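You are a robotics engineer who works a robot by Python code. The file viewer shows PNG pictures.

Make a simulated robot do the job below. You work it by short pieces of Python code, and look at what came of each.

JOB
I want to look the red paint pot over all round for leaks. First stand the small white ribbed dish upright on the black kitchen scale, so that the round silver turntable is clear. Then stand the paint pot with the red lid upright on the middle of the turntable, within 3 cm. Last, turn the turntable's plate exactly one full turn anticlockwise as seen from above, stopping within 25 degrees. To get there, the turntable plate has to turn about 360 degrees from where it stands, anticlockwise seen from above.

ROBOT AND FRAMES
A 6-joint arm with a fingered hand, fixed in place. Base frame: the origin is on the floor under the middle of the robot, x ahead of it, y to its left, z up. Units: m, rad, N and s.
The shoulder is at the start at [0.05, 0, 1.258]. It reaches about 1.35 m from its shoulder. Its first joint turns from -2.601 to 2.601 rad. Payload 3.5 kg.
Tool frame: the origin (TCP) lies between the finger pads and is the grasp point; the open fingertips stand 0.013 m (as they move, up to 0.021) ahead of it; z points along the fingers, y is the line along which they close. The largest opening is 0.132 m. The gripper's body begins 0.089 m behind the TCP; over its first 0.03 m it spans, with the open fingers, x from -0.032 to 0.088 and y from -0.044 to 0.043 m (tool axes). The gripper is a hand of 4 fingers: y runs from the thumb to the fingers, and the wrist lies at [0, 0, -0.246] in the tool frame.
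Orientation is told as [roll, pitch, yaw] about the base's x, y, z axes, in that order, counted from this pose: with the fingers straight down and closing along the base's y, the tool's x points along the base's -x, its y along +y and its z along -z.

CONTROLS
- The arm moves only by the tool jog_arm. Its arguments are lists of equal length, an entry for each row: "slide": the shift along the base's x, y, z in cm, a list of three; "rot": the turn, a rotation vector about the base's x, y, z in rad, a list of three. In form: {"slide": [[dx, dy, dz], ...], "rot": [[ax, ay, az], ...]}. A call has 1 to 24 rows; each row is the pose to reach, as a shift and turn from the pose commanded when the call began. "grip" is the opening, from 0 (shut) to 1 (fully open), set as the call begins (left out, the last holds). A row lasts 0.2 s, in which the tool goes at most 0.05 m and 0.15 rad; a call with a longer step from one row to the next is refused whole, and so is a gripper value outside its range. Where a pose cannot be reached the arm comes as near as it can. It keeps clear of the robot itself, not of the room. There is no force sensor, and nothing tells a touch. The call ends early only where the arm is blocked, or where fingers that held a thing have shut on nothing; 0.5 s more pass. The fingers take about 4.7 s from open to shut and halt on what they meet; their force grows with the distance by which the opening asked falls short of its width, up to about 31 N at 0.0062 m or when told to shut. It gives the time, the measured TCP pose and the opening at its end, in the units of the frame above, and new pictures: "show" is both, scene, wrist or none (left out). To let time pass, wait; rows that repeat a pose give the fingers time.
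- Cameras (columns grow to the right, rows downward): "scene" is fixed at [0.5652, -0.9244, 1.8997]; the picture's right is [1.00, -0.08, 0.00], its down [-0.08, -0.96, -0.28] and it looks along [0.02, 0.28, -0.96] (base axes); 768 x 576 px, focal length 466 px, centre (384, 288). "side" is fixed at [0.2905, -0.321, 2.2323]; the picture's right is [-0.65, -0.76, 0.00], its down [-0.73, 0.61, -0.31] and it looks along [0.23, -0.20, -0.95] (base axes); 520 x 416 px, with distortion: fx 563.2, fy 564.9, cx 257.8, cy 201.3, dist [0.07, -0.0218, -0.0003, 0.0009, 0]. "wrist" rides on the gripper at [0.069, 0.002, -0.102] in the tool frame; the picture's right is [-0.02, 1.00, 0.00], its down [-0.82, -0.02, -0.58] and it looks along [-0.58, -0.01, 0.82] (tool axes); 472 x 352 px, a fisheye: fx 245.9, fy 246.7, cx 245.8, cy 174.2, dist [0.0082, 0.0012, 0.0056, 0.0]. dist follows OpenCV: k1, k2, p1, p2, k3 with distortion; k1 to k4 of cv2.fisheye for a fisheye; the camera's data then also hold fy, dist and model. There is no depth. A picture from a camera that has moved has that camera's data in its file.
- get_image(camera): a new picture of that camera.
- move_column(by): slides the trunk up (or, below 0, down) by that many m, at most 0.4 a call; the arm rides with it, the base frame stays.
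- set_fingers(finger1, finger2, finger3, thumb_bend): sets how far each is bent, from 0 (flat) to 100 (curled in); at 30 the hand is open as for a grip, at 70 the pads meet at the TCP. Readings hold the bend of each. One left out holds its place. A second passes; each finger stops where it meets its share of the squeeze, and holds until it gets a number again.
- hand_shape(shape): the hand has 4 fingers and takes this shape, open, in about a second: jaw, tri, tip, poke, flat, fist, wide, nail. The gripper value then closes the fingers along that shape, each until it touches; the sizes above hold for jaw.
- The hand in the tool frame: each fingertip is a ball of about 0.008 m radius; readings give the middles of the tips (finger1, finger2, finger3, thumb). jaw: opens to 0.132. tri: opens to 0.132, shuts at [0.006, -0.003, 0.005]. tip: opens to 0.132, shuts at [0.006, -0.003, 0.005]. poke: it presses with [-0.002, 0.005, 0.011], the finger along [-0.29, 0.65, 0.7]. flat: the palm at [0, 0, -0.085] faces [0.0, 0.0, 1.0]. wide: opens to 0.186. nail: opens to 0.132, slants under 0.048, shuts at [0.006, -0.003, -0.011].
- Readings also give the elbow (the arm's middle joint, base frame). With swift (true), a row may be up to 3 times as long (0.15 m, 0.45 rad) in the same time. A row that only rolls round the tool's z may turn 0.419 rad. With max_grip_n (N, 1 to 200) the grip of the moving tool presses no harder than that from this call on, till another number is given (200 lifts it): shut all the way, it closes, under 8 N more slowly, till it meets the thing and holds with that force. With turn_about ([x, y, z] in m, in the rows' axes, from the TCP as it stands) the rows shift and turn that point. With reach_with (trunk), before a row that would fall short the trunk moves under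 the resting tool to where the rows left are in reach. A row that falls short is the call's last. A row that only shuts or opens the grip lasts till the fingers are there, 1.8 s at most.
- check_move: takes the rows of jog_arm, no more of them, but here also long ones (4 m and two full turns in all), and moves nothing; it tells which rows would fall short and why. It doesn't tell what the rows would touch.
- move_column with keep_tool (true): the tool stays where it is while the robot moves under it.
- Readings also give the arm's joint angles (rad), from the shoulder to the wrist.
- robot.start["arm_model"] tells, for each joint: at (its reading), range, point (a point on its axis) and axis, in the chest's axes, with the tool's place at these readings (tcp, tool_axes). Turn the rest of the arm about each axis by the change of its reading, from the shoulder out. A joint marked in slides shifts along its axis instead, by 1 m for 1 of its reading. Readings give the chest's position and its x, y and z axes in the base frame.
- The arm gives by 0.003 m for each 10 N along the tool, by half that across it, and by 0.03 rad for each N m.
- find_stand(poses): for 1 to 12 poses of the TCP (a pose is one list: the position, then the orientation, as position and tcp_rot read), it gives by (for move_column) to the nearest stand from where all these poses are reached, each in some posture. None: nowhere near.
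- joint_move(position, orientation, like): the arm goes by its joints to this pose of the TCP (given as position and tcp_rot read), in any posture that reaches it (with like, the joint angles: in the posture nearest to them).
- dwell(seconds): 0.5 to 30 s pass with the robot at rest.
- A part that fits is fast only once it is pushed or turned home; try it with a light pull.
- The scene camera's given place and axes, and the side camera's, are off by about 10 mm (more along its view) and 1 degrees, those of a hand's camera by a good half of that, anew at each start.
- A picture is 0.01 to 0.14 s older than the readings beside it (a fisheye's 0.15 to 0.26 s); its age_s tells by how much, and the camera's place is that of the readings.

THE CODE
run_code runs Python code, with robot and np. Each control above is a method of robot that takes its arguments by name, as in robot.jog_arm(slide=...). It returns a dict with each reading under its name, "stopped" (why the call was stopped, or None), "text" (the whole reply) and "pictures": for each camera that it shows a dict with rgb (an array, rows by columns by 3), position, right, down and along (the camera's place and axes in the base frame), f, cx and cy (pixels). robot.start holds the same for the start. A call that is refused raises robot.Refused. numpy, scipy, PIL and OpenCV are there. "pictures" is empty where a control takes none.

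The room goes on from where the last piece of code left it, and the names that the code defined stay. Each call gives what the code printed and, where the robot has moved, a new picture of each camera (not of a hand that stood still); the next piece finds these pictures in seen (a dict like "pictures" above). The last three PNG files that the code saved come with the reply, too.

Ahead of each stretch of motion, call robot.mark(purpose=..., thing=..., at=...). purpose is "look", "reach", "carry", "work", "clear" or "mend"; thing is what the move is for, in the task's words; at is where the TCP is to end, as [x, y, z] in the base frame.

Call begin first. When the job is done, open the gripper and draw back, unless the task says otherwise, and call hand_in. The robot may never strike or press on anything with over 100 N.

Request:
begin()

```text
The code runs in /workdir/runs/start0.
clock: 0.0
position: [0.6689, -0.1232, 1.0118]
tcp_rot: [0.0, 0.0, -0.001]
finger_gap: 0.1319
shape: jaw
bend: [30.0, 30.0, 30.0, 30.0]
fingertips: [[0.0182, 0.0741, 0.0051], [-0.0181, 0.0745, 0.0047], [-0.0179, -0.074, 0.0044], [0.0181, -0.0749, 0.005]]
joint angles: [0.197, 0.0, 0.086, 0.065, 0.0, -1.571, -1.768]
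elbow: [0.5706, -0.1055, 1.2597]
trunk travel left (down, up): [-0.923, 0.047]
chest position: [-0.0001, -0.0, 1.258]
chest axes: [[1.0, 0.0002, 0.0], [-0.0002, 1.0, 0.0], [0.0, 0.0, 1.0]]
at 0 s; pictures: scene, wrist, side
```

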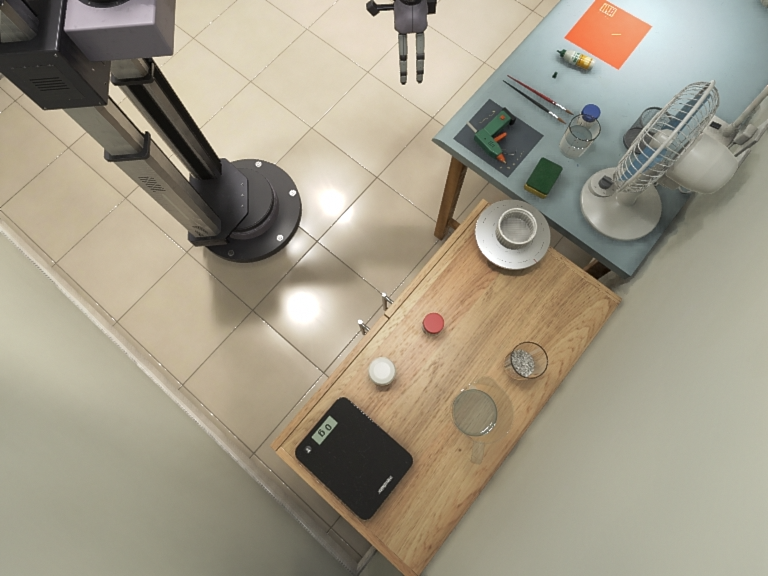

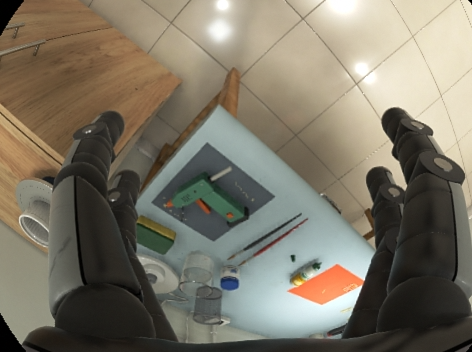

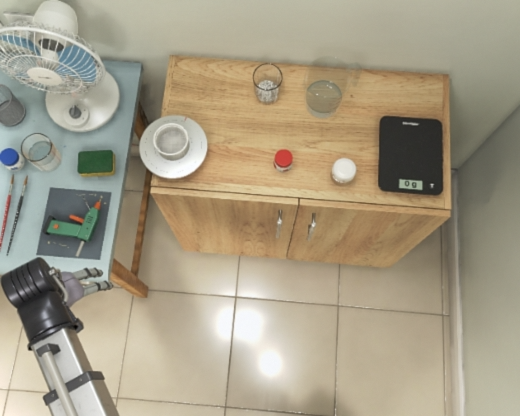

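```python
import numpy as np, cv2, json
from PIL import Image
S=robot.start
print({k:(v if k!='pictures' else None) for k,v in S.items()})
for c,p in S['pictures'].items():
    print(c,{k:v for k,v in p.items() if k!='rgb'}, p['rgb'].shape)
def crop(p,box,s,name):
    im=Image.fromarray(np.asarray(p['rgb'],dtype=np.uint8)).crop(box)
    im=im.resize((im.width*s,im.height*s),Image.BICUBIC); im.save(name)
P=S['pictures']
crop(P['scene'],(460,185,570,285),9,'a.png')
crop(P['side'],(125,105,225,195),9,'b.png')
crop(P['scene'],(270,290,560,540),4,'c.png')
```

```text
{'stopped': None, 'text': 'clock: 0.0\nposition: [0.6689, -0.1232, 1.0118]\ntcp_rot: [0.0, 0.0, -0.001]\nfinger_gap: 0.1319\nshape: jaw\nbend: [30.0, 30.0, 30.0, 30.0]\nfingertips: [[0.0182, 0.0741, 0.0051], [-0.0181, 0.0745, 0.0047], [-0.0179, -0.074, 0.0044], [0.0181, -0.0749, 0.005]]\njoint angles: [0.197, 0.0, 0.086, 0.065, 0.0, -1.571, -1.768]\nelbow: [0.5706, -0.1055, 1.2597]\ntrunk travel left (down, up): [-0.923, 0.047]\nchest position: [-0.0001, -0.0, 1.258]\nchest axes: [[1.0, 0.0002, 0.0], [-0.0002, 1.0, 0.0], [0.0, 0.0, 1.0]]', 'clock': 0.0, 'position': [0.6689, -0.1232, 1.0118], 'tcp_rot': [0.0, 0.0, -0.001], 'finger_gap': 0.1319, 'shape': 'jaw', 'bend': [30.0, 30.0, 30.0, 30.0], 'fingertips': [[0.0182, 0.0741, 0.0051], [-0.0181, 0.0745, 0.0047], [-0.0179, -0.074, 0.0044], [0.0181, -0.0749, 0.005]], 'joint angles': [0.197, 0.0, 0.086, 0.065, 0.0, -1.571, -1.768], 'elbow': [0.5706, -0.1055, 1.2597], 'trunk travel left (down, up)': [-0.923, 0.047], 'chest position': [-0.0001, -0.0, 1.258], 'chest axes': [[1.0, 0.0002, 0.0], [-0.0002, 1.0, 0.0], [0.0, 0.0, 1.0]], 'pictures': None, 'arm_model': {'at': [0.19652, 0.0, 0.08482, 0.06545, -0.00017, -1.5708, -1.76767], 'range': [[-2.56563, 2.56563], [0.0, 0.0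], [0.0, 0.31416], [0.0, 0.31416], [-2.86234, 2.86234], [-2.00713, 2.00713], [-3.00197, 3.00197]], 'point': [[0.05, 0.0, -0.11], [0.05, 0.0, 0.0], [0.4862, -0.0869, 0.0], [0.57, -0.1036, 0.0], [0.57, -0.1036, 0.0], [0.6681, -0.1231, 0.0], [0.6681, -0.1231, -0.065]], 'axis': [[0.0, 0.0, -1.0], [0.0, 0.0, 0.0], [0.9807, -0.1953, 0.0], [0.9807, -0.1953, 0.0], [0.9807, -0.1953, 0.0], [-0.1953, -0.9807, 0.0001], [-0.0001, -0.0001, -1.0]], 'slides': [False, False, True, True, False, False, False], 'tcp': [0.6681, -0.1231, -0.2463], 'tool_axes': [[-1.0, -0.0002, 0.0001], [-0.0002, 1.0, -0.0001], [-0.0001, -0.0001, -1.0]]}}
scene {'position': array([ 0.5652, -0.9244,  1.8997]), 'right': array([ 0.9967, -0.0806,  0.    ]), 'down': array([-0.0774, -0.9579, -0.2766]), 'along': array([ 0.0223,  0.2757, -0.961 ]), 'f': 466.0, 'cx': 384.0, 'cy': 288.0, 'age_s': 0.122} (576, 768, 3)
wrist {'position': array([ 0.5982, -0.1216,  1.1134]), 'right': array([2.320e-02, 9.997e-01, 9.000e-04]), 'down': array([ 0.8163, -0.0195,  0.5774]), 'along': array([ 0.5772, -0.0127, -0.8166]), 'f': 245.9, 'cx': 245.8, 'cy': 174.2, 'fy': 246.7, 'dist': array([0.0082, 0.0012, 0.0056, 0.    ]), 'model': 'fisheye', 'age_s': 0.18} (352, 472, 3)
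side {'position': array([ 0.2905, -0.321 ,  2.2323]), 'right': array([-0.6452, -0.764 ,  0.    ]), 'down': array([-0.7274,  0.6143, -0.3058]), 'along': array([ 0.2336, -0.1973, -0.9521]), 'f': 563.2, 'cx': 257.8, 'cy': 201.3, 'fy': 564.9, 'dist': array([ 0.07  , -0.0218, -0.0003,  0.0009,  0.    ]), 'model': 'radial', 'age_s': 0.11} (416, 520, 3)
at 0 s; pictures: a.png, b.png, c.png
```

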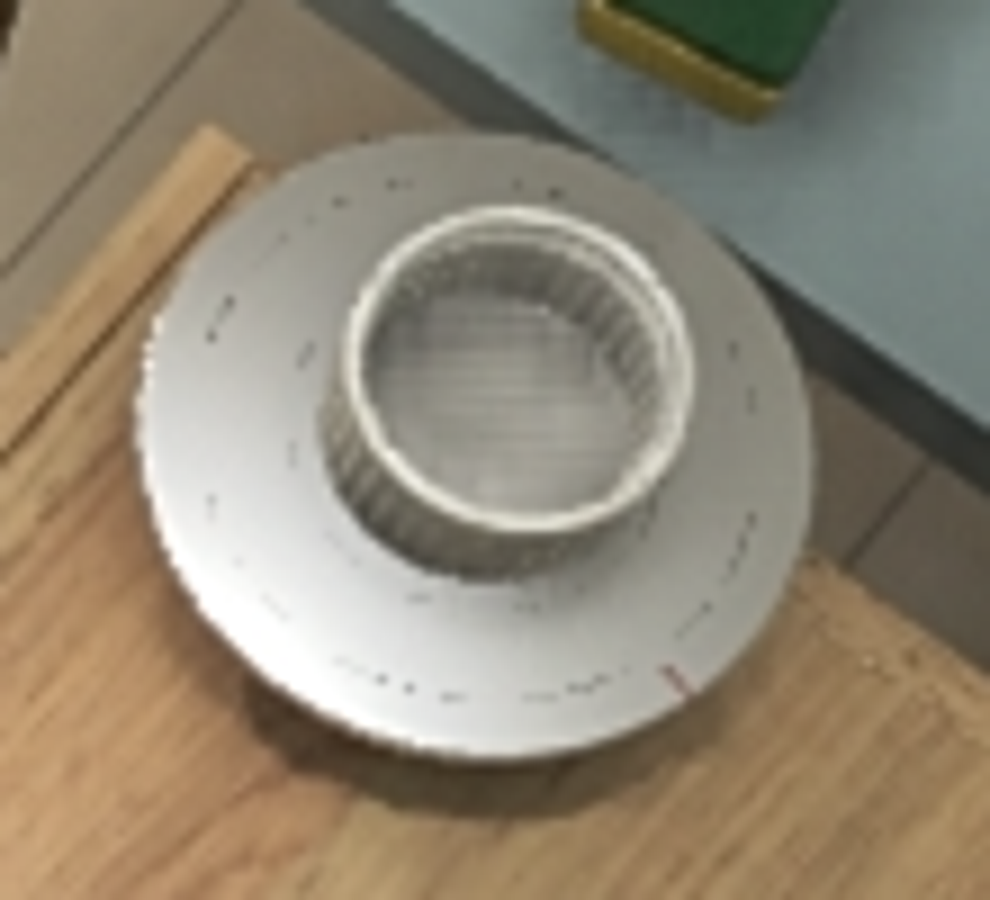

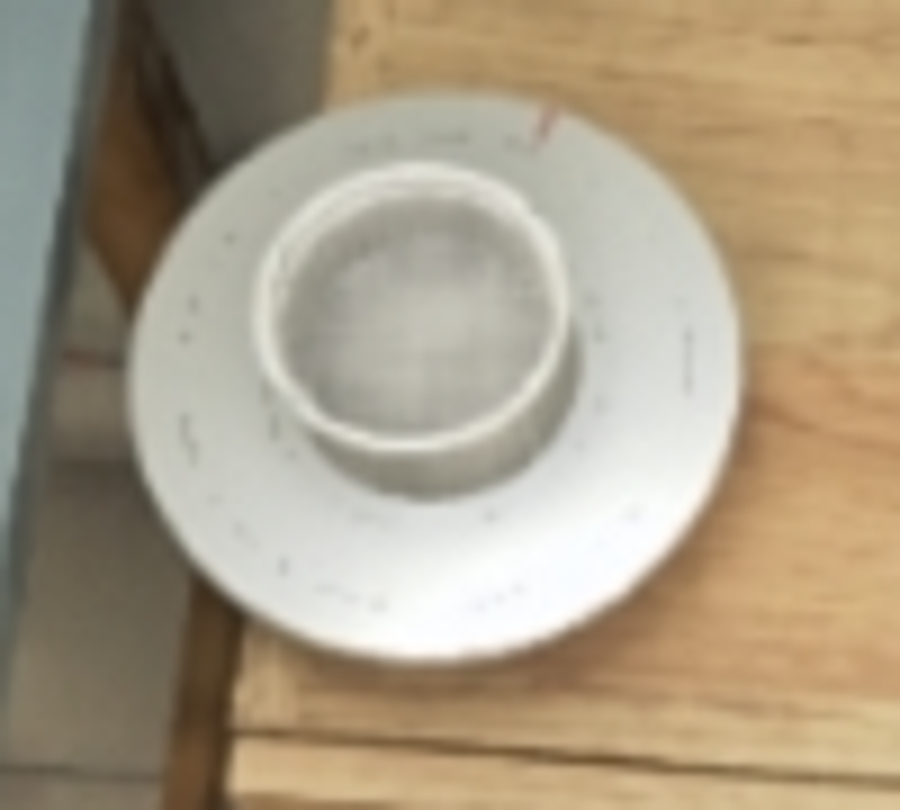

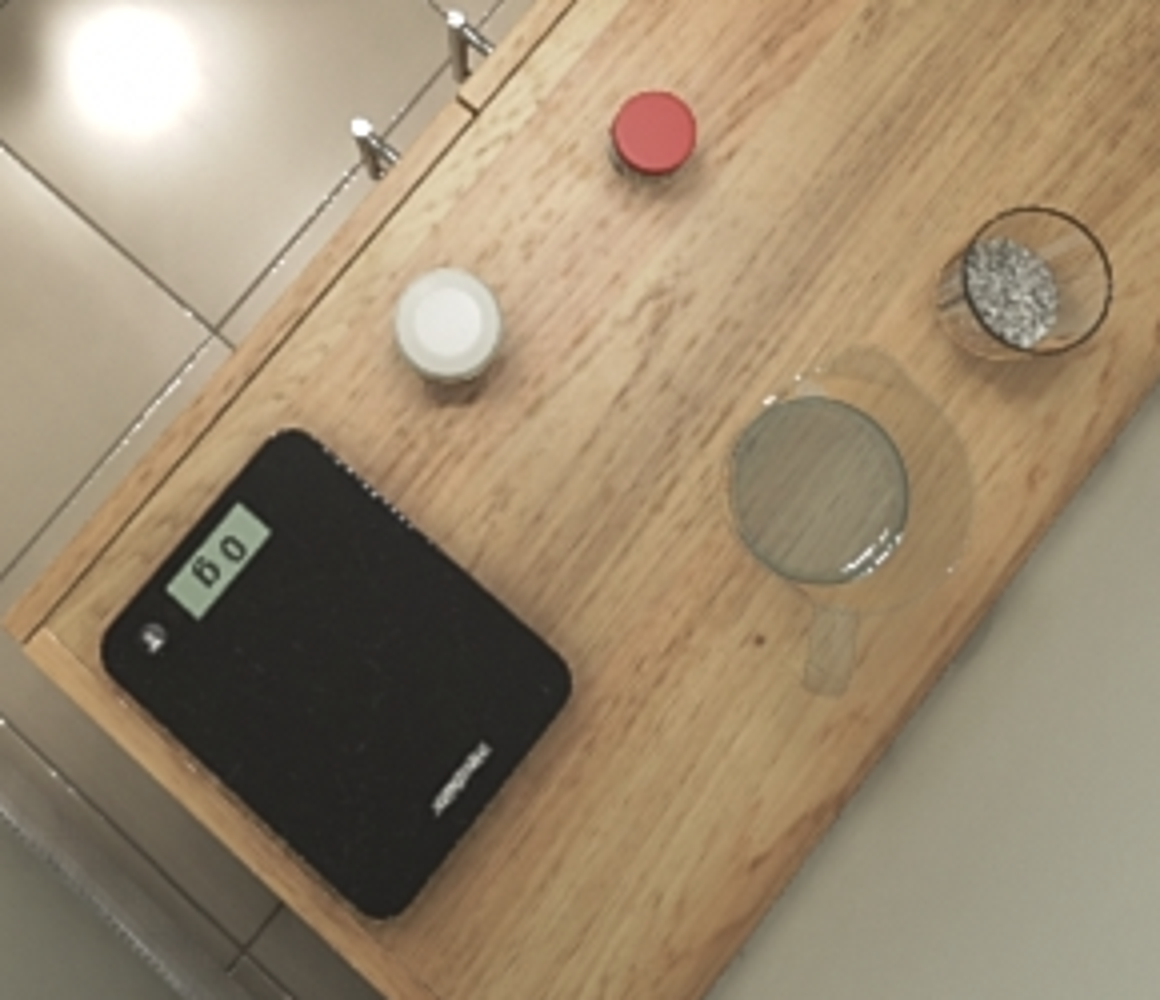

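```python
def avg(cam,n=8):
    acc=None
    for i in range(n):
        r=robot.get_image(camera=cam); p=r['pictures'][cam]
        a=np.asarray(p['rgb'],float); acc=a if acc is None else acc+a
    p=dict(p); p['rgb']=(acc/n).round().astype(np.uint8); p['f32']=acc/n
    return p
A={c:avg(c) for c in ['scene','side','wrist']}
print(robot.get_image(camera='side').keys())
def ray(p,u,v):
    fx=p['f']; fy=p.get('fy',fx)
    K=np.array([[fx,0,p['cx']],[0,fy,p['cy']],[0,0,1.]])
    pt=np.array([[[u,v]]],float)
    m=p.get('model')
    if m=='fisheye':
        x=(u-p['cx'])/fx; y=(v-p['cy'])/fy; td=np.hypot(x,y); k=p['dist']; t=td
        for _ in range(20): t=td/(1+k[0]*t**2+k[1]*t**4+k[2]*t**6+k[3]*t**8)
        d=np.array([x/td*np.sin(t),y/td*np.sin(t),np.cos(t)]) if td>1e-9 else np.array([0,0,1.])
    elif m=='radial':
        x,y=cv2.undistortPoints(pt,K,np.array(p['dist']))[0,0]; d=np.array([x,y,1])
    else: d=np.array([(u-p['cx'])/fx,(v-p['cy'])/fy,1])
    R=np.array([p['right'],p['down'],p['along']]).T
    d=R@d
    return np.array(p['position']),d/np.linalg.norm(d)
def proj(p,X):
    X=np.atleast_2d(np.array(X,float))
    R=np.array([p['right'],p['down'],p['along']])
    c=(X-np.array(p['position']))@R.T
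    fx=p['f']; fy=p.get('fy',fx); m=p.get('model')
    if m=='fisheye':
        r=np.hypot(c[:,0],c[:,1]); t=np.arctan2(r,c[:,2]); k=p['dist']
        td=t*(1+k[0]*t**2+k[1]*t**4+k[2]*t**6+k[3]*t**8)
        x=c[:,0]/r*td; y=c[:,1]/r*td
    else:
        x=c[:,0]/c[:,2]; y=c[:,1]/c[:,2]
        if m=='radial':
            k1,k2,p1,p2,k3=p['dist']; r2=x*x+y*y; f=1+k1*r2+k2*r2**2+k3*r2**3
            x,y=x*f+2*p1*x*y+p2*(r2+2*x*x), y*f+p1*(r2+2*y*y)+2*p2*x*y
    return np.c_[fx*x+p['cx'],fy*y+p['cy']]
def tri(*obs):
    M=np.zeros((3,3)); b=np.zeros(3); rs=[]
    for p,u,v in obs:
        o,d=ray(p,u,v); Q=np.eye(3)-np.outer(d,d); M+=Q; b+=Q@o; rs.append((o,Q))
    X=np.linalg.solve(M,b)
    return X.round(4),[round(float(np.linalg.norm(Q@(X-o))),4) for o,Q in rs]
def onz(p,u,v,z):
    o,d=ray(p,u,v); return o+d*(z-o[2])/d[2]
crop(A['side'],(240,50,460,215),5,'a.png')
crop(A['scene'],(350,280,470,400),9,'b.png')
crop(A['wrist'],(0,150,120,270),8,'c.png')
```

```text
dict_keys(['stopped', 'text', 'taken', 'pictures'])
at 0 s; pictures: a.png, b.png, c.png
```

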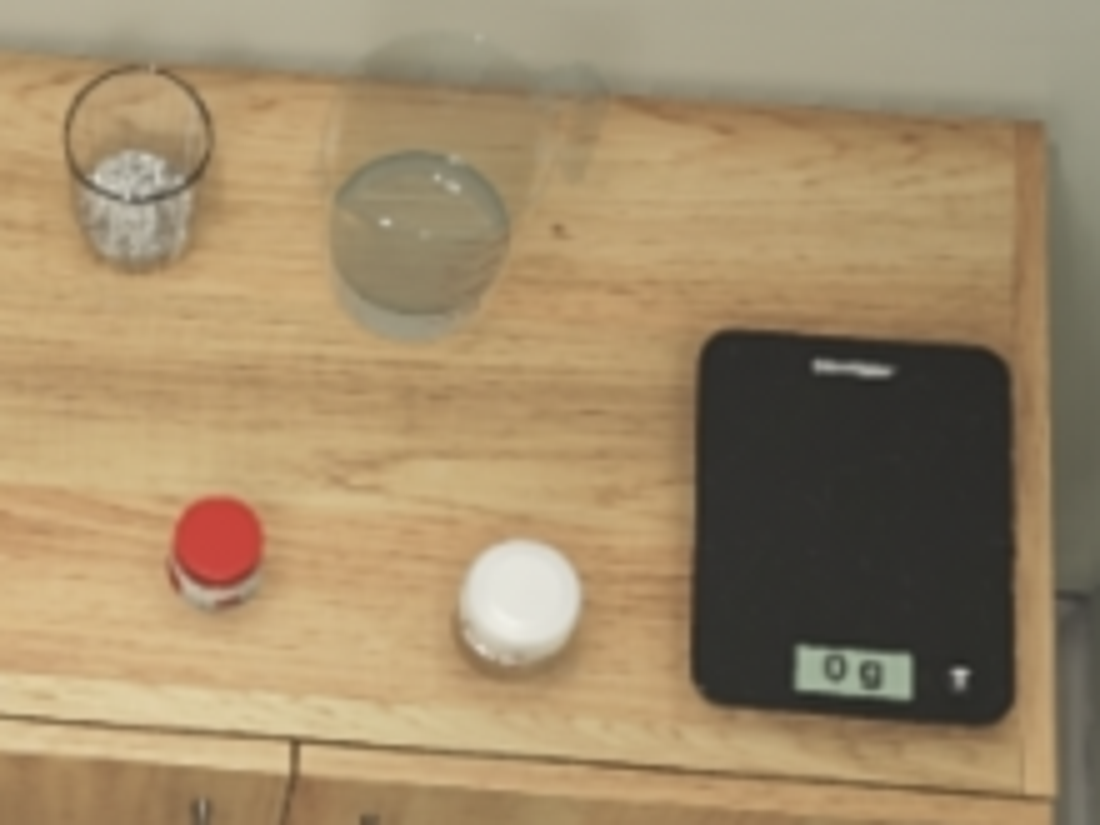

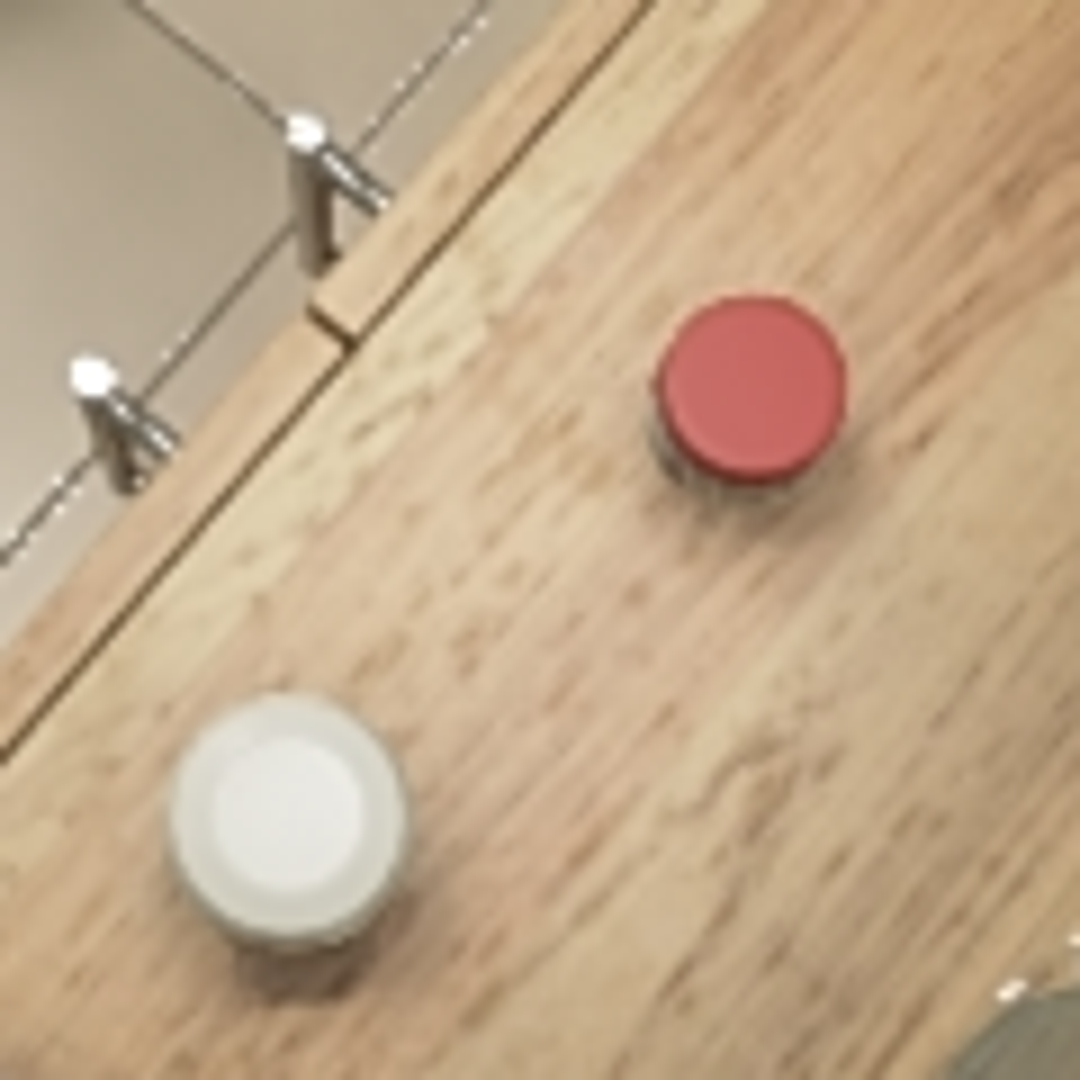

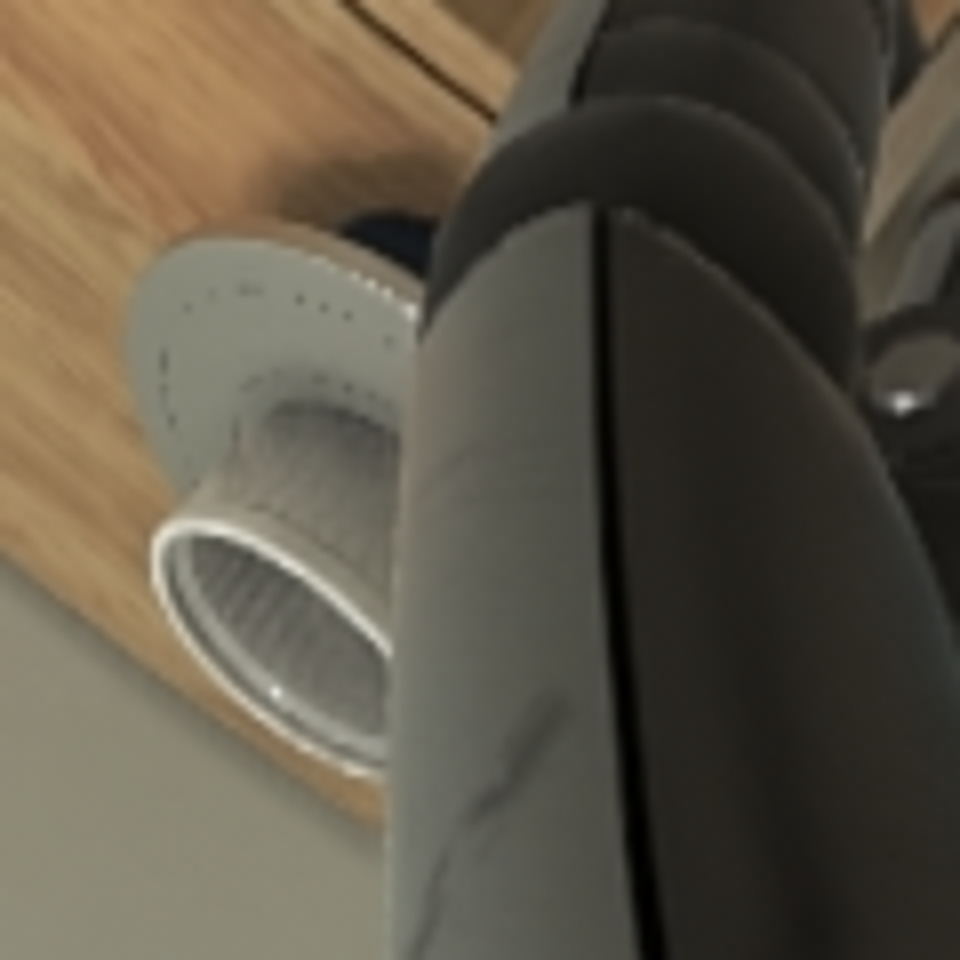

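```python
sc,sd,wr=A['scene'],A['side'],A['wrist']
pts={
'dishrim':((460+519/9,185+368/9),(125+411/9,105+306/9)),
'plate':((460+478/9,185+445/9),(125+435/9,105+374/9)),
'mark':((460+677/9,185+680/9),(125+547/9,105+123/9)),
'lid':((350+755/9,280+384/9),(240+218/5,50+538/5)),
'white':((350+288/9,280+812/9),(240+522/5,50+592/5)),
'door':((350+352/9,280+345/9),(240+296/5,50+742/5)),
'knot':((270+759/4,290+640/4),(240+559/5,50+231/5)),
'button':((270+153/4,290+638/4),(240+960/5,50+678/5)),
'logo':((270+462/4,290+779/4),(240+853/5,50+368/5)),
'disp':((270+219/4,290+561/4),(240+854/5,50+673/5)),
'glassrim':((270+1037/4,290+281/4),(240+139/5,50+134/5)),
'cornerR':((270+22/4,290+642/4),(240+1056/5,50+796/5)),
'cornerBL':((621,299),(170,55)),
'bluecorner':((629,277),(141,62)),
}
for k,(a,b) in pts.items(): print(k,tri((sc,*a),(sd,*b)))
from scipy.spatial.transform import Rotation as Rot
R0=np.diag([-1.,1,-1])
def toolR(rpy): return Rot.from_euler('xyz',rpy).as_matrix()@R0
tips=np.array(S['position'])+np.array(S['fingertips'])@toolR(S['tcp_rot']).T
print(proj(sc,tips),proj(sd,tips),proj(wr,tips))
crop(sc,(360,0,460,100),9,'a.png'); crop(sd,(40,240,140,320),9,'b.png'); crop(wr,(0,0,472,352),3,'c.png')
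```

```text
dishrim (array([ 0.8886, -0.5284,  0.9288]), [0.0108, 0.0108])
plate (array([ 0.891 , -0.5286,  0.8782]), [0.0117, 0.0117])
mark (array([ 0.9277, -0.6005,  0.8892]), [0.0116, 0.0116])
lid (array([ 0.6813, -0.7252,  0.8812]), [0.0122, 0.0122])
white (array([ 0.5576, -0.8215,  0.8851]), [0.0128, 0.0128])
door (array([ 0.5838, -0.6963,  0.8274]), [0.0131, 0.0131])
knot (array([ 0.7103, -0.9993,  0.8381]), [0.0135, 0.0135])
button (array([ 0.3852, -0.9742,  0.843 ]), [0.0148, 0.0148])
logo (array([ 0.5454, -1.0561,  0.8471]), [0.014, 0.014])
disp (array([ 0.4223, -0.937 ,  0.8395]), [0.0142, 0.0142])
glassrim (array([ 0.8639, -0.8285,  0.9307]), [0.0109, 0.0109])
cornerR (array([ 0.3101, -0.9721,  0.826 ]), [0.0161, 0.0161])
cornerBL (array([ 1.126 , -0.6963,  0.8505]), [0.0098, 0.0098])
bluecorner (array([ 1.1874, -0.6316,  0.8017]), [0.0073, 0.0073])
[[390.23687873  34.95219947]
 [405.5220504   33.69054264]
 [411.46460973  86.27339947]
 [395.73609628  87.84647147]] [[ 48.42908762 334.79597174]
 [ 38.592491   321.45231427]
 [ 97.09156755 276.05399606]
 [107.15024872 288.4750061 ]] [[383.74238165 136.40388902]
 [368.70281549 190.26563591]
 [125.72788074 194.70429201]
 [106.69048862 142.36775465]]
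at 0 s; pictures: a.png, b.png, c.png
```

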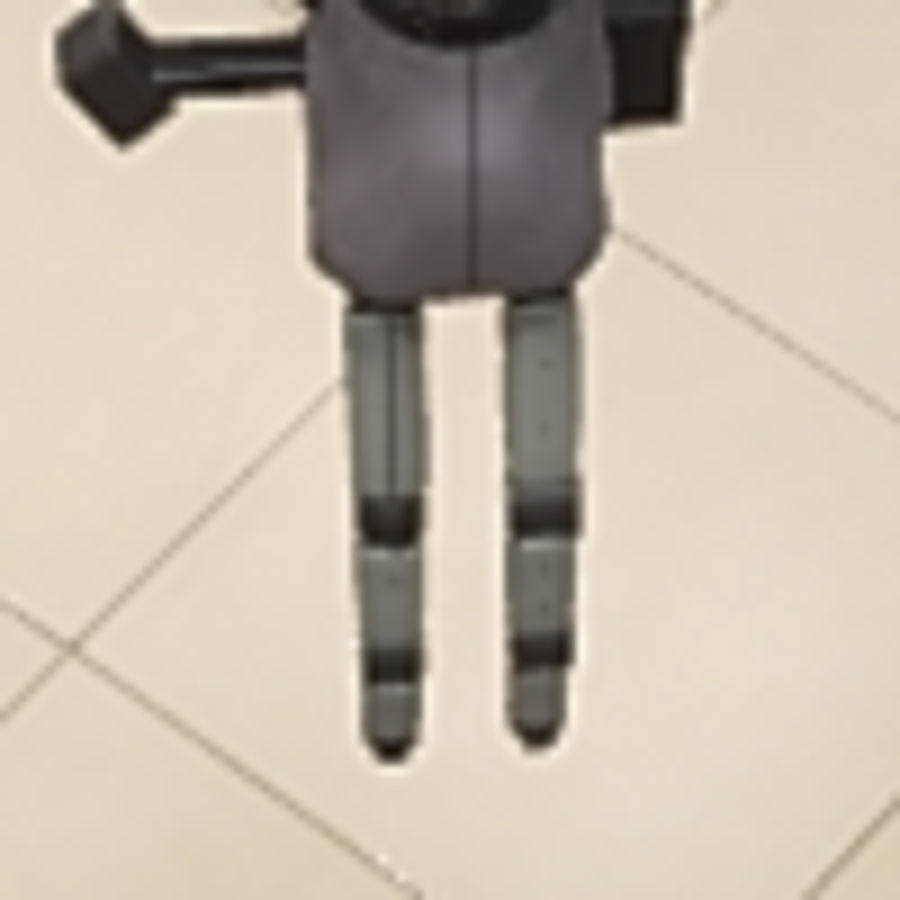

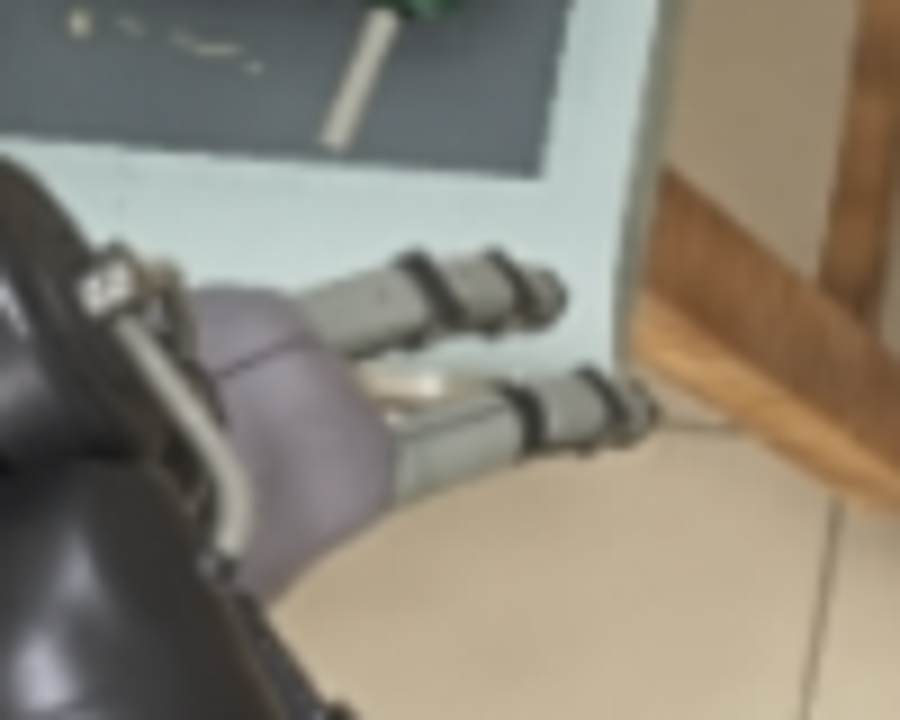

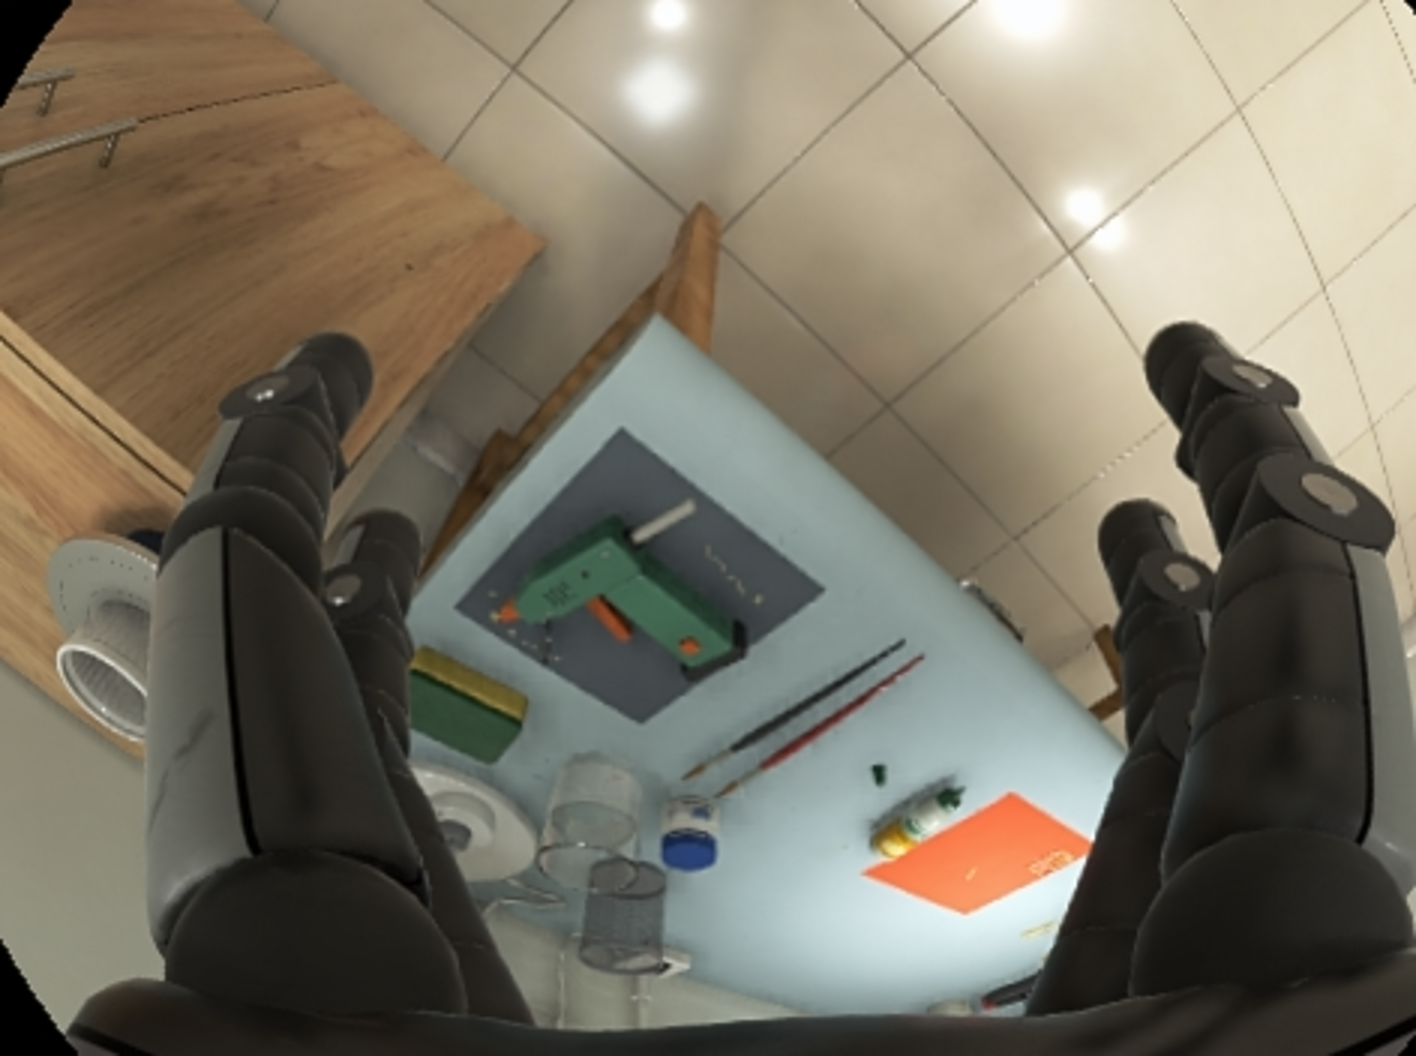

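```python
crop(sc,(150,0,550,400),3,'a.png'); crop(sd,(0,0,520,416),3,'b.png'); crop(sc,(420,0,680,220),5,'c.png')
for u,v in [(512,70),(909,56),(1070,252),(889,406),(1238,108),(1324,287),(1016,538)]:
    X=onz(wr,u/3,v/3,0); print((u,v),X.round(3),((proj(sc,X)[0]-[150,0])*3).round(),(proj(sd,X)*3).round())
```

```text
(512, 70) [ 0.578 -0.446  0.   ] [684. 912.] [[705. 908.]]
(909, 56) [0.579 0.125 0.   ] [655. 546.] [[ 346. 1212.]]
(1070, 252) [0.866 0.409 0.   ] [824. 371.] [[  18. 1185.]]
(889, 406) [1.15  0.124 0.   ] [1029.  520.] [[ 91. 857.]]
(1238, 108) [0.581 0.695 0.   ] [631. 232.] [[ -67. 1564.]]
(1324, 287) [0.868 0.982 0.   ] [790.  79.] [[-424. 1537.]]
(1016, 538) [1.435 0.409 0.   ] [1182.  346.] [[-220.  833.]]
at 0 s; pictures: a.png, b.png, c.png
```

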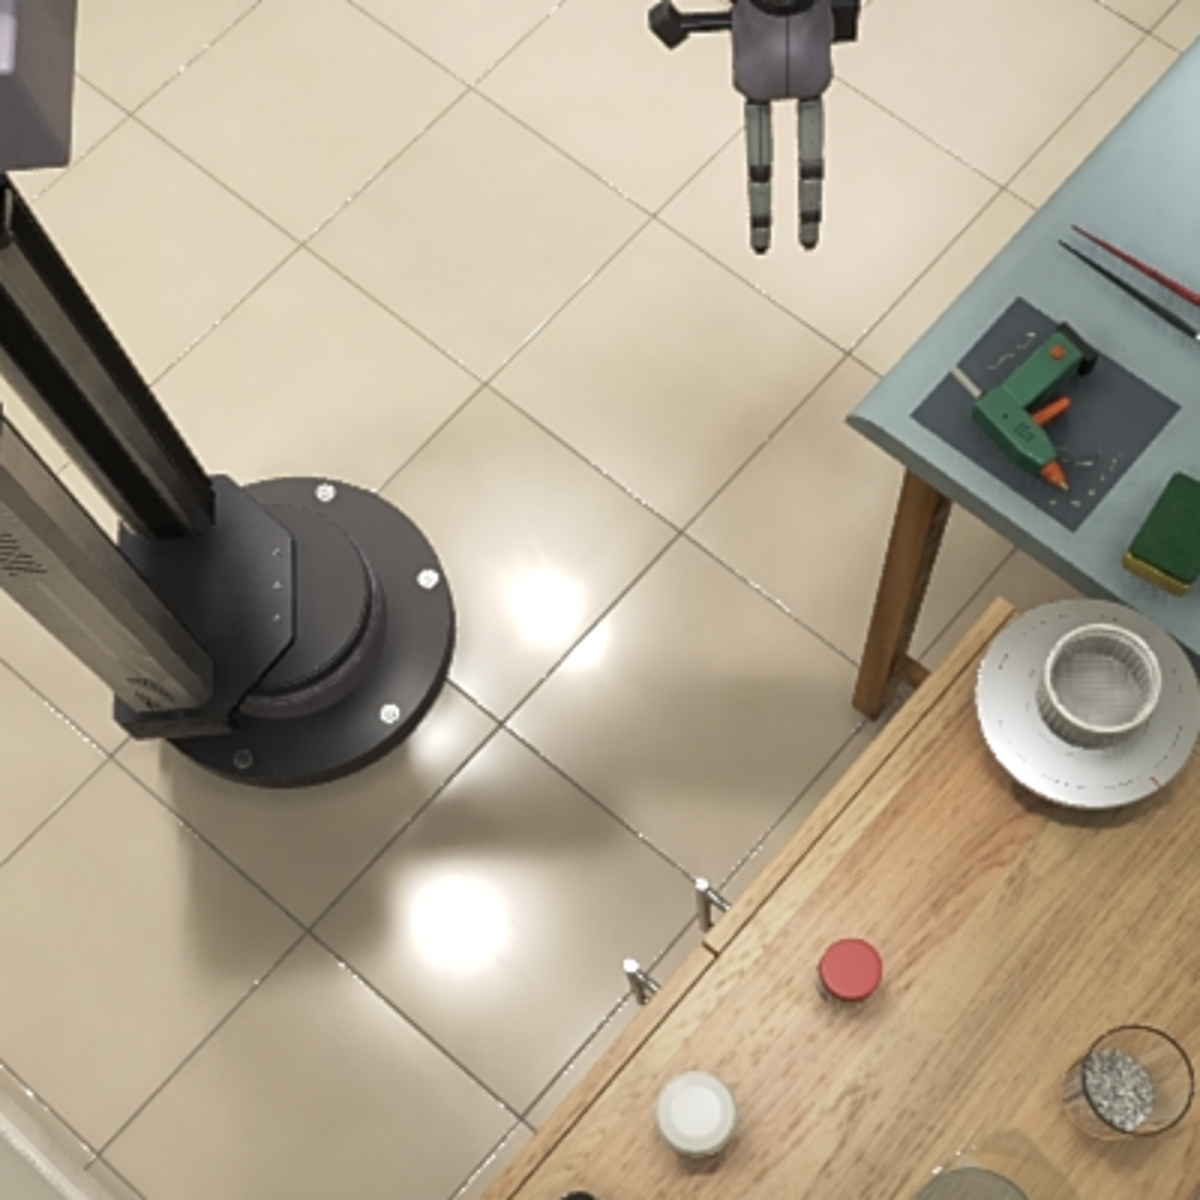

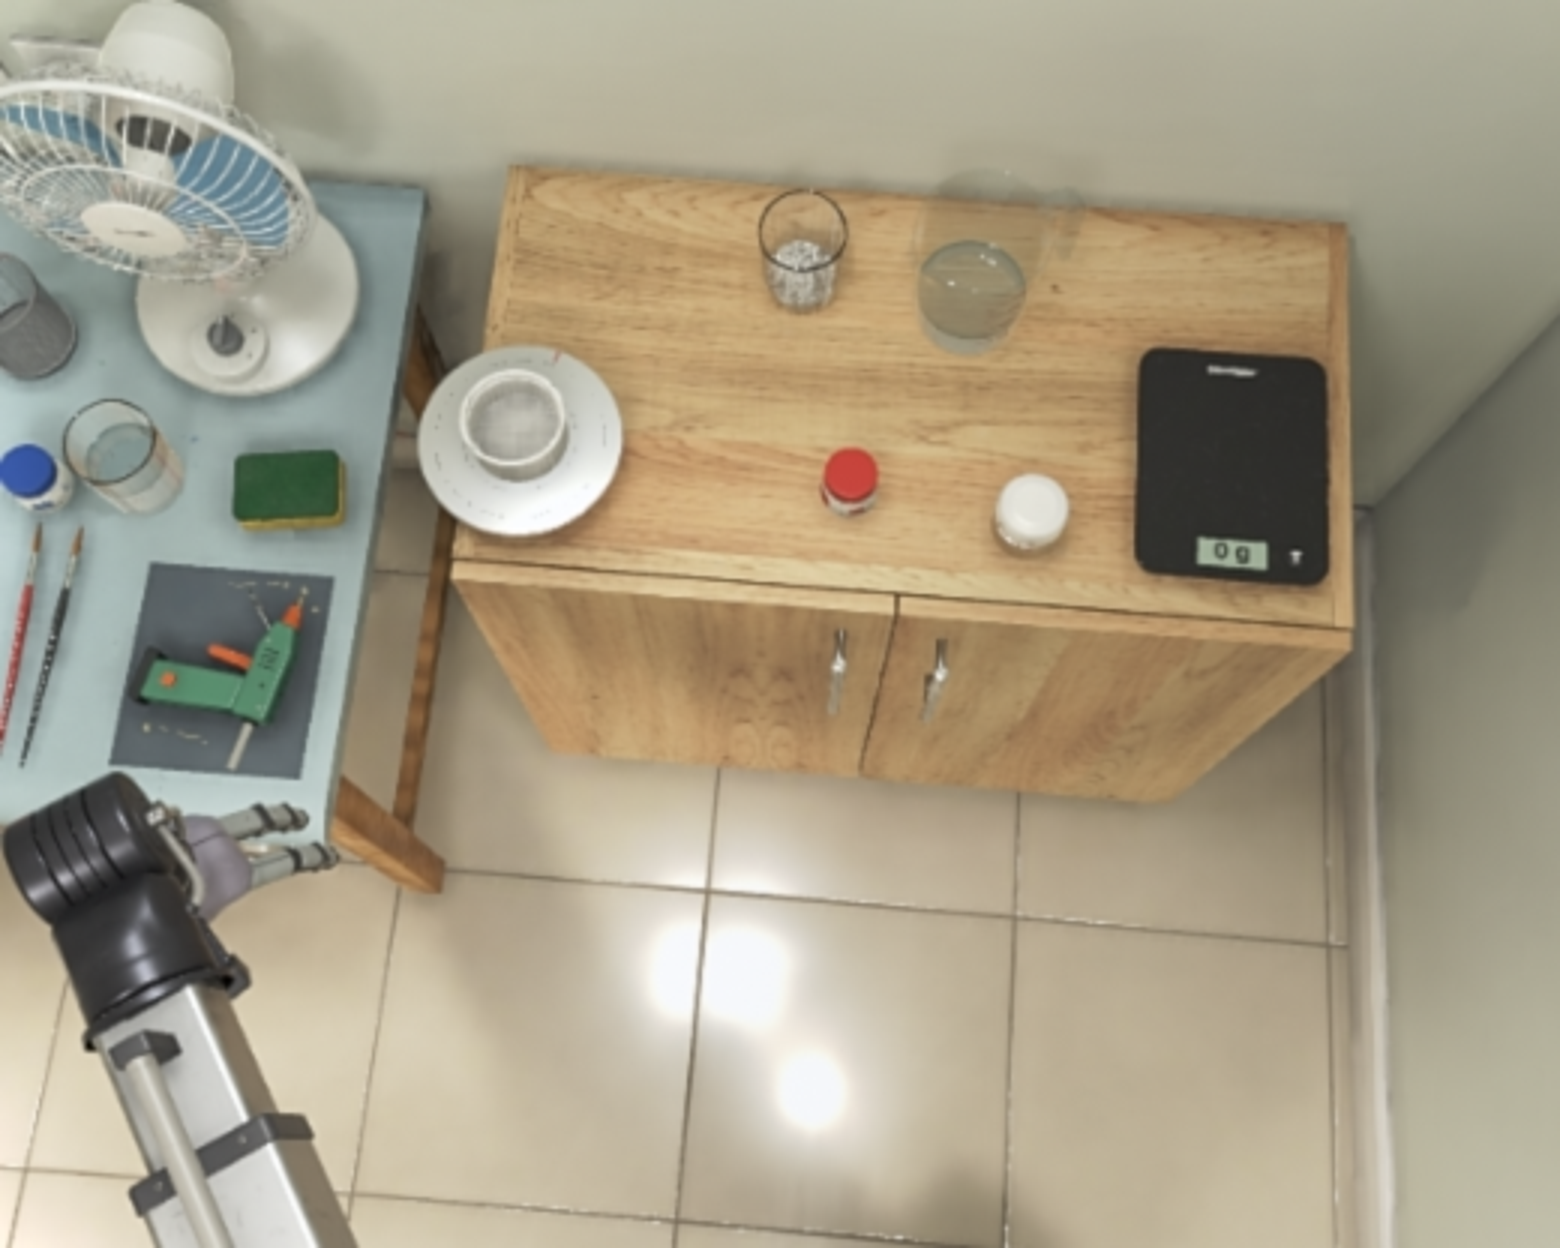

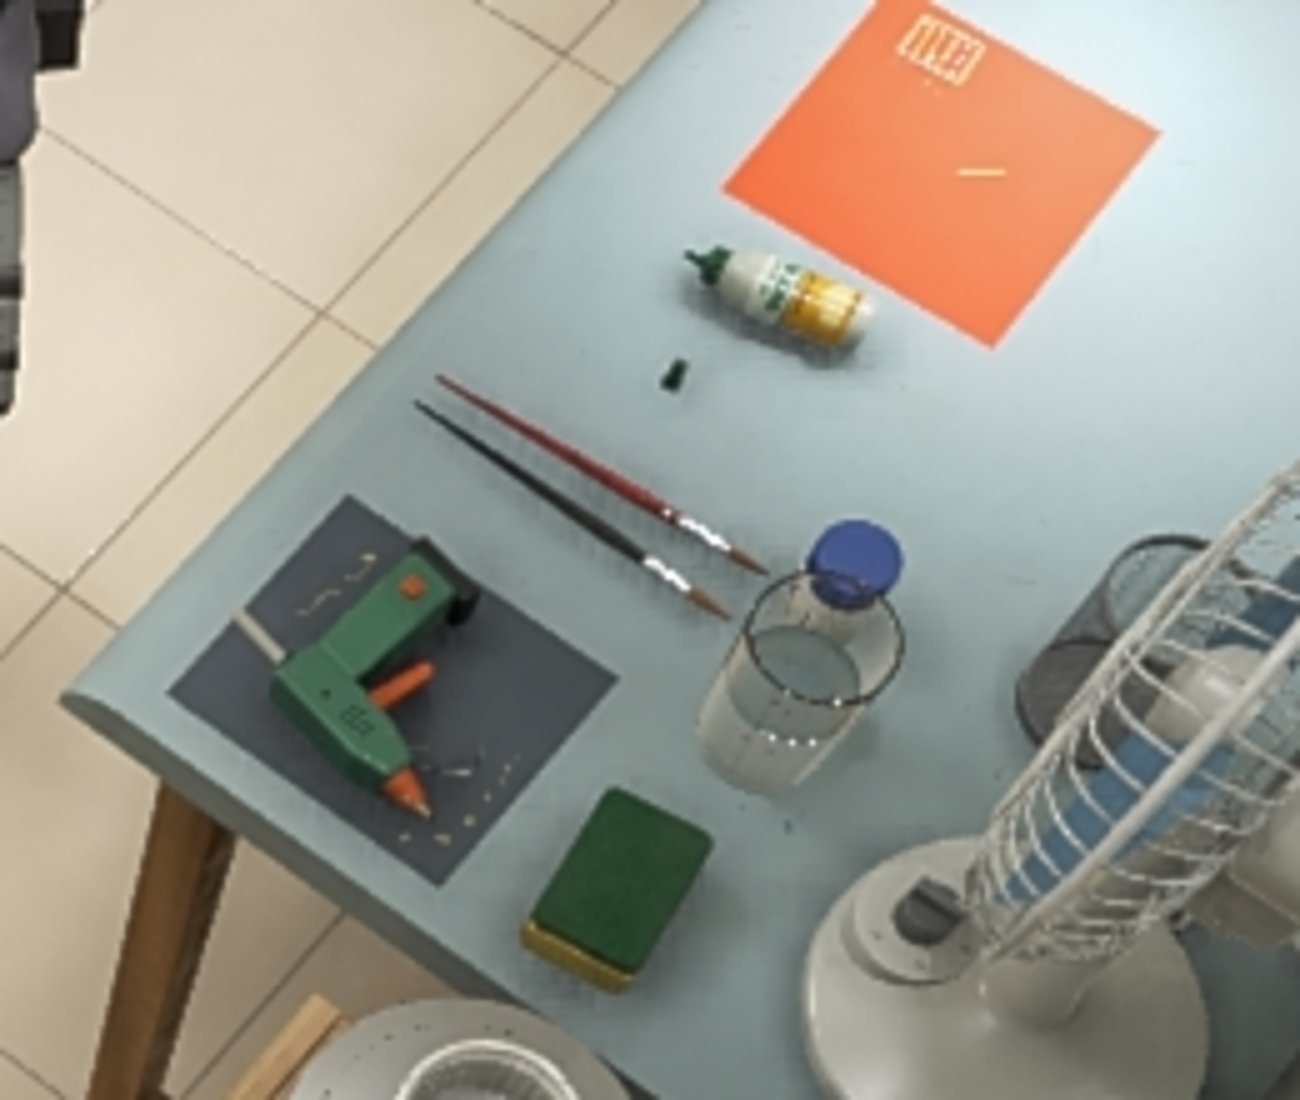

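```python
from scipy.optimize import least_squares
# views: name -> (kind, picture)
V={'sc':('scene',sc),'sd':('side',sd),'w0':('wrist',wr)}
OBS=[] # (view, point, u, v, sigma)
def add(v,n,u,w,x0=0,y0=0,s=1,sig=0.6): OBS.append((v,n,x0+u/s,y0+w/s,sig))
for (u,w),ij in {(512,70):(0,0),(909,56):(1,1),(1070,252):(2,1),(889,406):(2,0),(1238,108):(2,2),(1324,287):(3,2),(1016,538):(3,0)}.items(): add('w0',ij,u,w,s=3)
for (u,w),ij in {(680,533):(1,1),(849,353):(2,1),(501,724):(0,1),(309,932):(-1,1),(523,1118):(-1,0),(486,383):(1,2),(654,216):(2,2),(303,245):(1,3),(471,88):(2,3),(132,114):(1,4),(1003,188):(3,1),(110,757):(-1,2)}.items(): add('sc',ij,u,w,150,0,3)
for (u,w),ij in {(708,892):(0,0),(1015,917):(-1,0),(677,1221):(0,1),(1329,944):(-2,0),(352,1194):(1,1),(24,1168):(2,1)}.items(): add('sd',ij,u,w,s=3)
for n,(u,w) in dict(m1=(167,691),m2=(348,493),m3=(620,678),m4=(440,887),o1=(721,188),o2=(994,350),o3=(1163,131),blue=(856,558),ob=(412,587)).items(): add('sc',n,u,w,420,0,5)
for n,(u,w) in dict(m1=(301,778),m2=(110,765),m3=(150,562),m4=(334,577),blue=(27,468),ob=(168,680)).items(): add('sd',n,u,w,s=3)
for n,(u,w) in dict(m1=(622,427),m2=(826,590),m3=(642,724),m4=(454,607),o1=(1012,792),o2=(862,874),o3=(966,914),blue=(690,852),ob=(689,647)).items(): add('w0',n,u,w,s=3)
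for k,(a,b) in pts.items():
    if k in('bluecorner',): continue
    sg=1.5 if k=='cornerBL' else 0.6
    add('sc',k,*a,sig=sg); add('sd',k,*b,sig=sg)
KNOWN={f't{i}':tips[i] for i in range(4)}
add('sc','t3',391,737,360,0,9,0.8); add('sc','t2',536,722,360,0,9,0.8)
add('sd','t2',537,298,40,240,9,0.8); add('sd','t3',630,412,40,240,9,0.8)
for i,(u,w) in enumerate([(1185,362),(1135,535),(385,545),(333,374)]): add('w0',f't{i}',u,w,s=3,sig=2)
PLANES={'zb':['m1','m2','m3','m4','o1','o2','o3'],'zc':['door','knot','cornerR','cornerBL']}
def corr(p,d):
    R=np.array([p['right'],p['down'],p['along']]).T
    U,_,Wt=np.linalg.svd(R); R=U@Wt
    q=dict(p); q['position']=np.array(p['position'])+R@d[:3]
    R2=R@Rot.from_rotvec(d[3:]).as_matrix()
    q['right'],q['down'],q['along']=R2.T
    return q
kinds=['scene','side','wrist']
def BA():
    global CAL,PT
    names=sorted({o[1] for o in OBS if isinstance(o[1],str) and o[1] not in KNOWN})
    X0=[tri(*[(V[o[0]][1],o[2],o[3]) for o in OBS if o[1]==n])[0] for n in names]
    x0=np.r_[np.zeros(18),0.578,-0.446,np.pi/4,0.4,np.ravel(X0)]
    def res(x):
        cal={k:x[6*i:6*i+6] for i,k in enumerate(kinds)}
        C={v:corr(p,cal[k]) for v,(k,p) in V.items()}
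        ox,oy,th,a=x[18:22]; Pn=dict(zip(names,x[22:].reshape(-1,3))); Pn.update(KNOWN)
        r=[]
        for v,n,u,w,sg in OBS:
            X=Pn[n] if isinstance(n,str) else [ox+a*(n[0]*np.cos(th)-n[1]*np.sin(th)),oy+a*(n[0]*np.sin(th)+n[1]*np.cos(th)),0]
            r+=list((proj(C[v],X)[0]-[u,w])/sg)
        for k in kinds:
            s=np.array([.008,.008,.014,.012,.012,.012])*(0.6 if k=='wrist' else 1)
            r+=list(cal[k]/s)
        for pl,ns in PLANES.items():
            z=np.array([Pn[n][2] for n in ns]); r+=list((z-z.mean())/0.001)
        return np.array(r)
    s=least_squares(res,x0,loss='soft_l1',f_scale=2,x_scale=0.01)
    cov=np.linalg.inv(s.jac.T@s.jac); sdv=np.sqrt(np.diag(cov))
    CAL={k:s.x[6*i:6*i+6] for i,k in enumerate(kinds)}
    PT=dict(zip(names,s.x[22:].reshape(-1,3)))
    print('cost',s.cost,len(s.fun),'grid',s.x[18:22].round(4))
    for k in kinds: print(k,CAL[k].round(4))
    for i,n in enumerate(names): print(n,PT[n].round(4),sdv[22+3*i:25+3*i].round(4))
    rr=s.fun[:2*len(OBS)].reshape(-1,2)
    print([(o[0],o[1],r.round(1)) for o,r in zip(OBS,rr) if np.abs(r).max()>1.5])
BA()
```

```text
cost 14.755964127932014 195 grid [ 0.5879 -0.4516  0.7872  0.4035]
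scene [-0.0061  0.0021 -0.006  -0.0116 -0.0136  0.0052]
side [-0.0042  0.0007 -0.0013 -0.0044 -0.0004  0.0007]
wrist [-0.0046  0.0082  0.0045 -0.0003  0.0022 -0.0053]
blue [ 1.1709 -0.1766  0.8001] [0.0031 0.0025 0.0028]
button [ 0.3707 -0.9831  0.821 ] [0.004  0.0039 0.0057]
cornerBL [ 1.1385 -0.7002  0.8009] [0.0049 0.0042 0.0043]
cornerR [ 0.2935 -0.9815  0.8011] [0.0041 0.0039 0.0042]
dishrim [ 0.8889 -0.5268  0.8951] [0.0027 0.0022 0.0044]
disp [ 0.4085 -0.9454  0.8158] [0.0038 0.0037 0.0057]
door [ 0.5738 -0.6994  0.8007] [0.0027 0.0026 0.0042]
glassrim [ 0.8657 -0.836   0.8911] [0.0037 0.0032 0.0052]
knot [ 0.7054 -1.0123  0.8007] [0.004  0.0038 0.0042]
lid [ 0.675  -0.7289  0.8497] [0.0029 0.0026 0.005 ]
logo [ 0.5347 -1.0694  0.8157] [0.0042 0.0041 0.0062]
m1 [ 0.7968 -0.1942  0.7543] [0.0014 0.0013 0.002 ]
m2 [ 0.9158 -0.0748  0.7544] [0.0019 0.0016 0.0021]
m3 [ 1.0504 -0.2077  0.7542] [0.0024 0.002  0.002 ]
m4 [ 0.9304 -0.3275  0.7543] [0.002  0.0018 0.002 ]
mark [ 0.9301 -0.6008  0.8511] [0.0031 0.0025 0.0049]
o1 [1.1677 0.1154 0.7544] [0.0035 0.0031 0.0021]
o2 [ 1.3043 -0.0116  0.7543] [0.0039 0.0033 0.0021]
o3 [1.4374 0.1318 0.7543] [0.0047 0.0041 0.0021]
ob [ 0.9323 -0.1619  0.788 ] [0.0022 0.0016 0.0026]
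plate [ 0.8913 -0.5271  0.8421] [0.0028 0.0023 0.0047]
white [ 0.5476 -0.8275  0.8578] [0.0032 0.003  0.0052]
[]
at 0 s; pictures: none, as the robot has not moved
```

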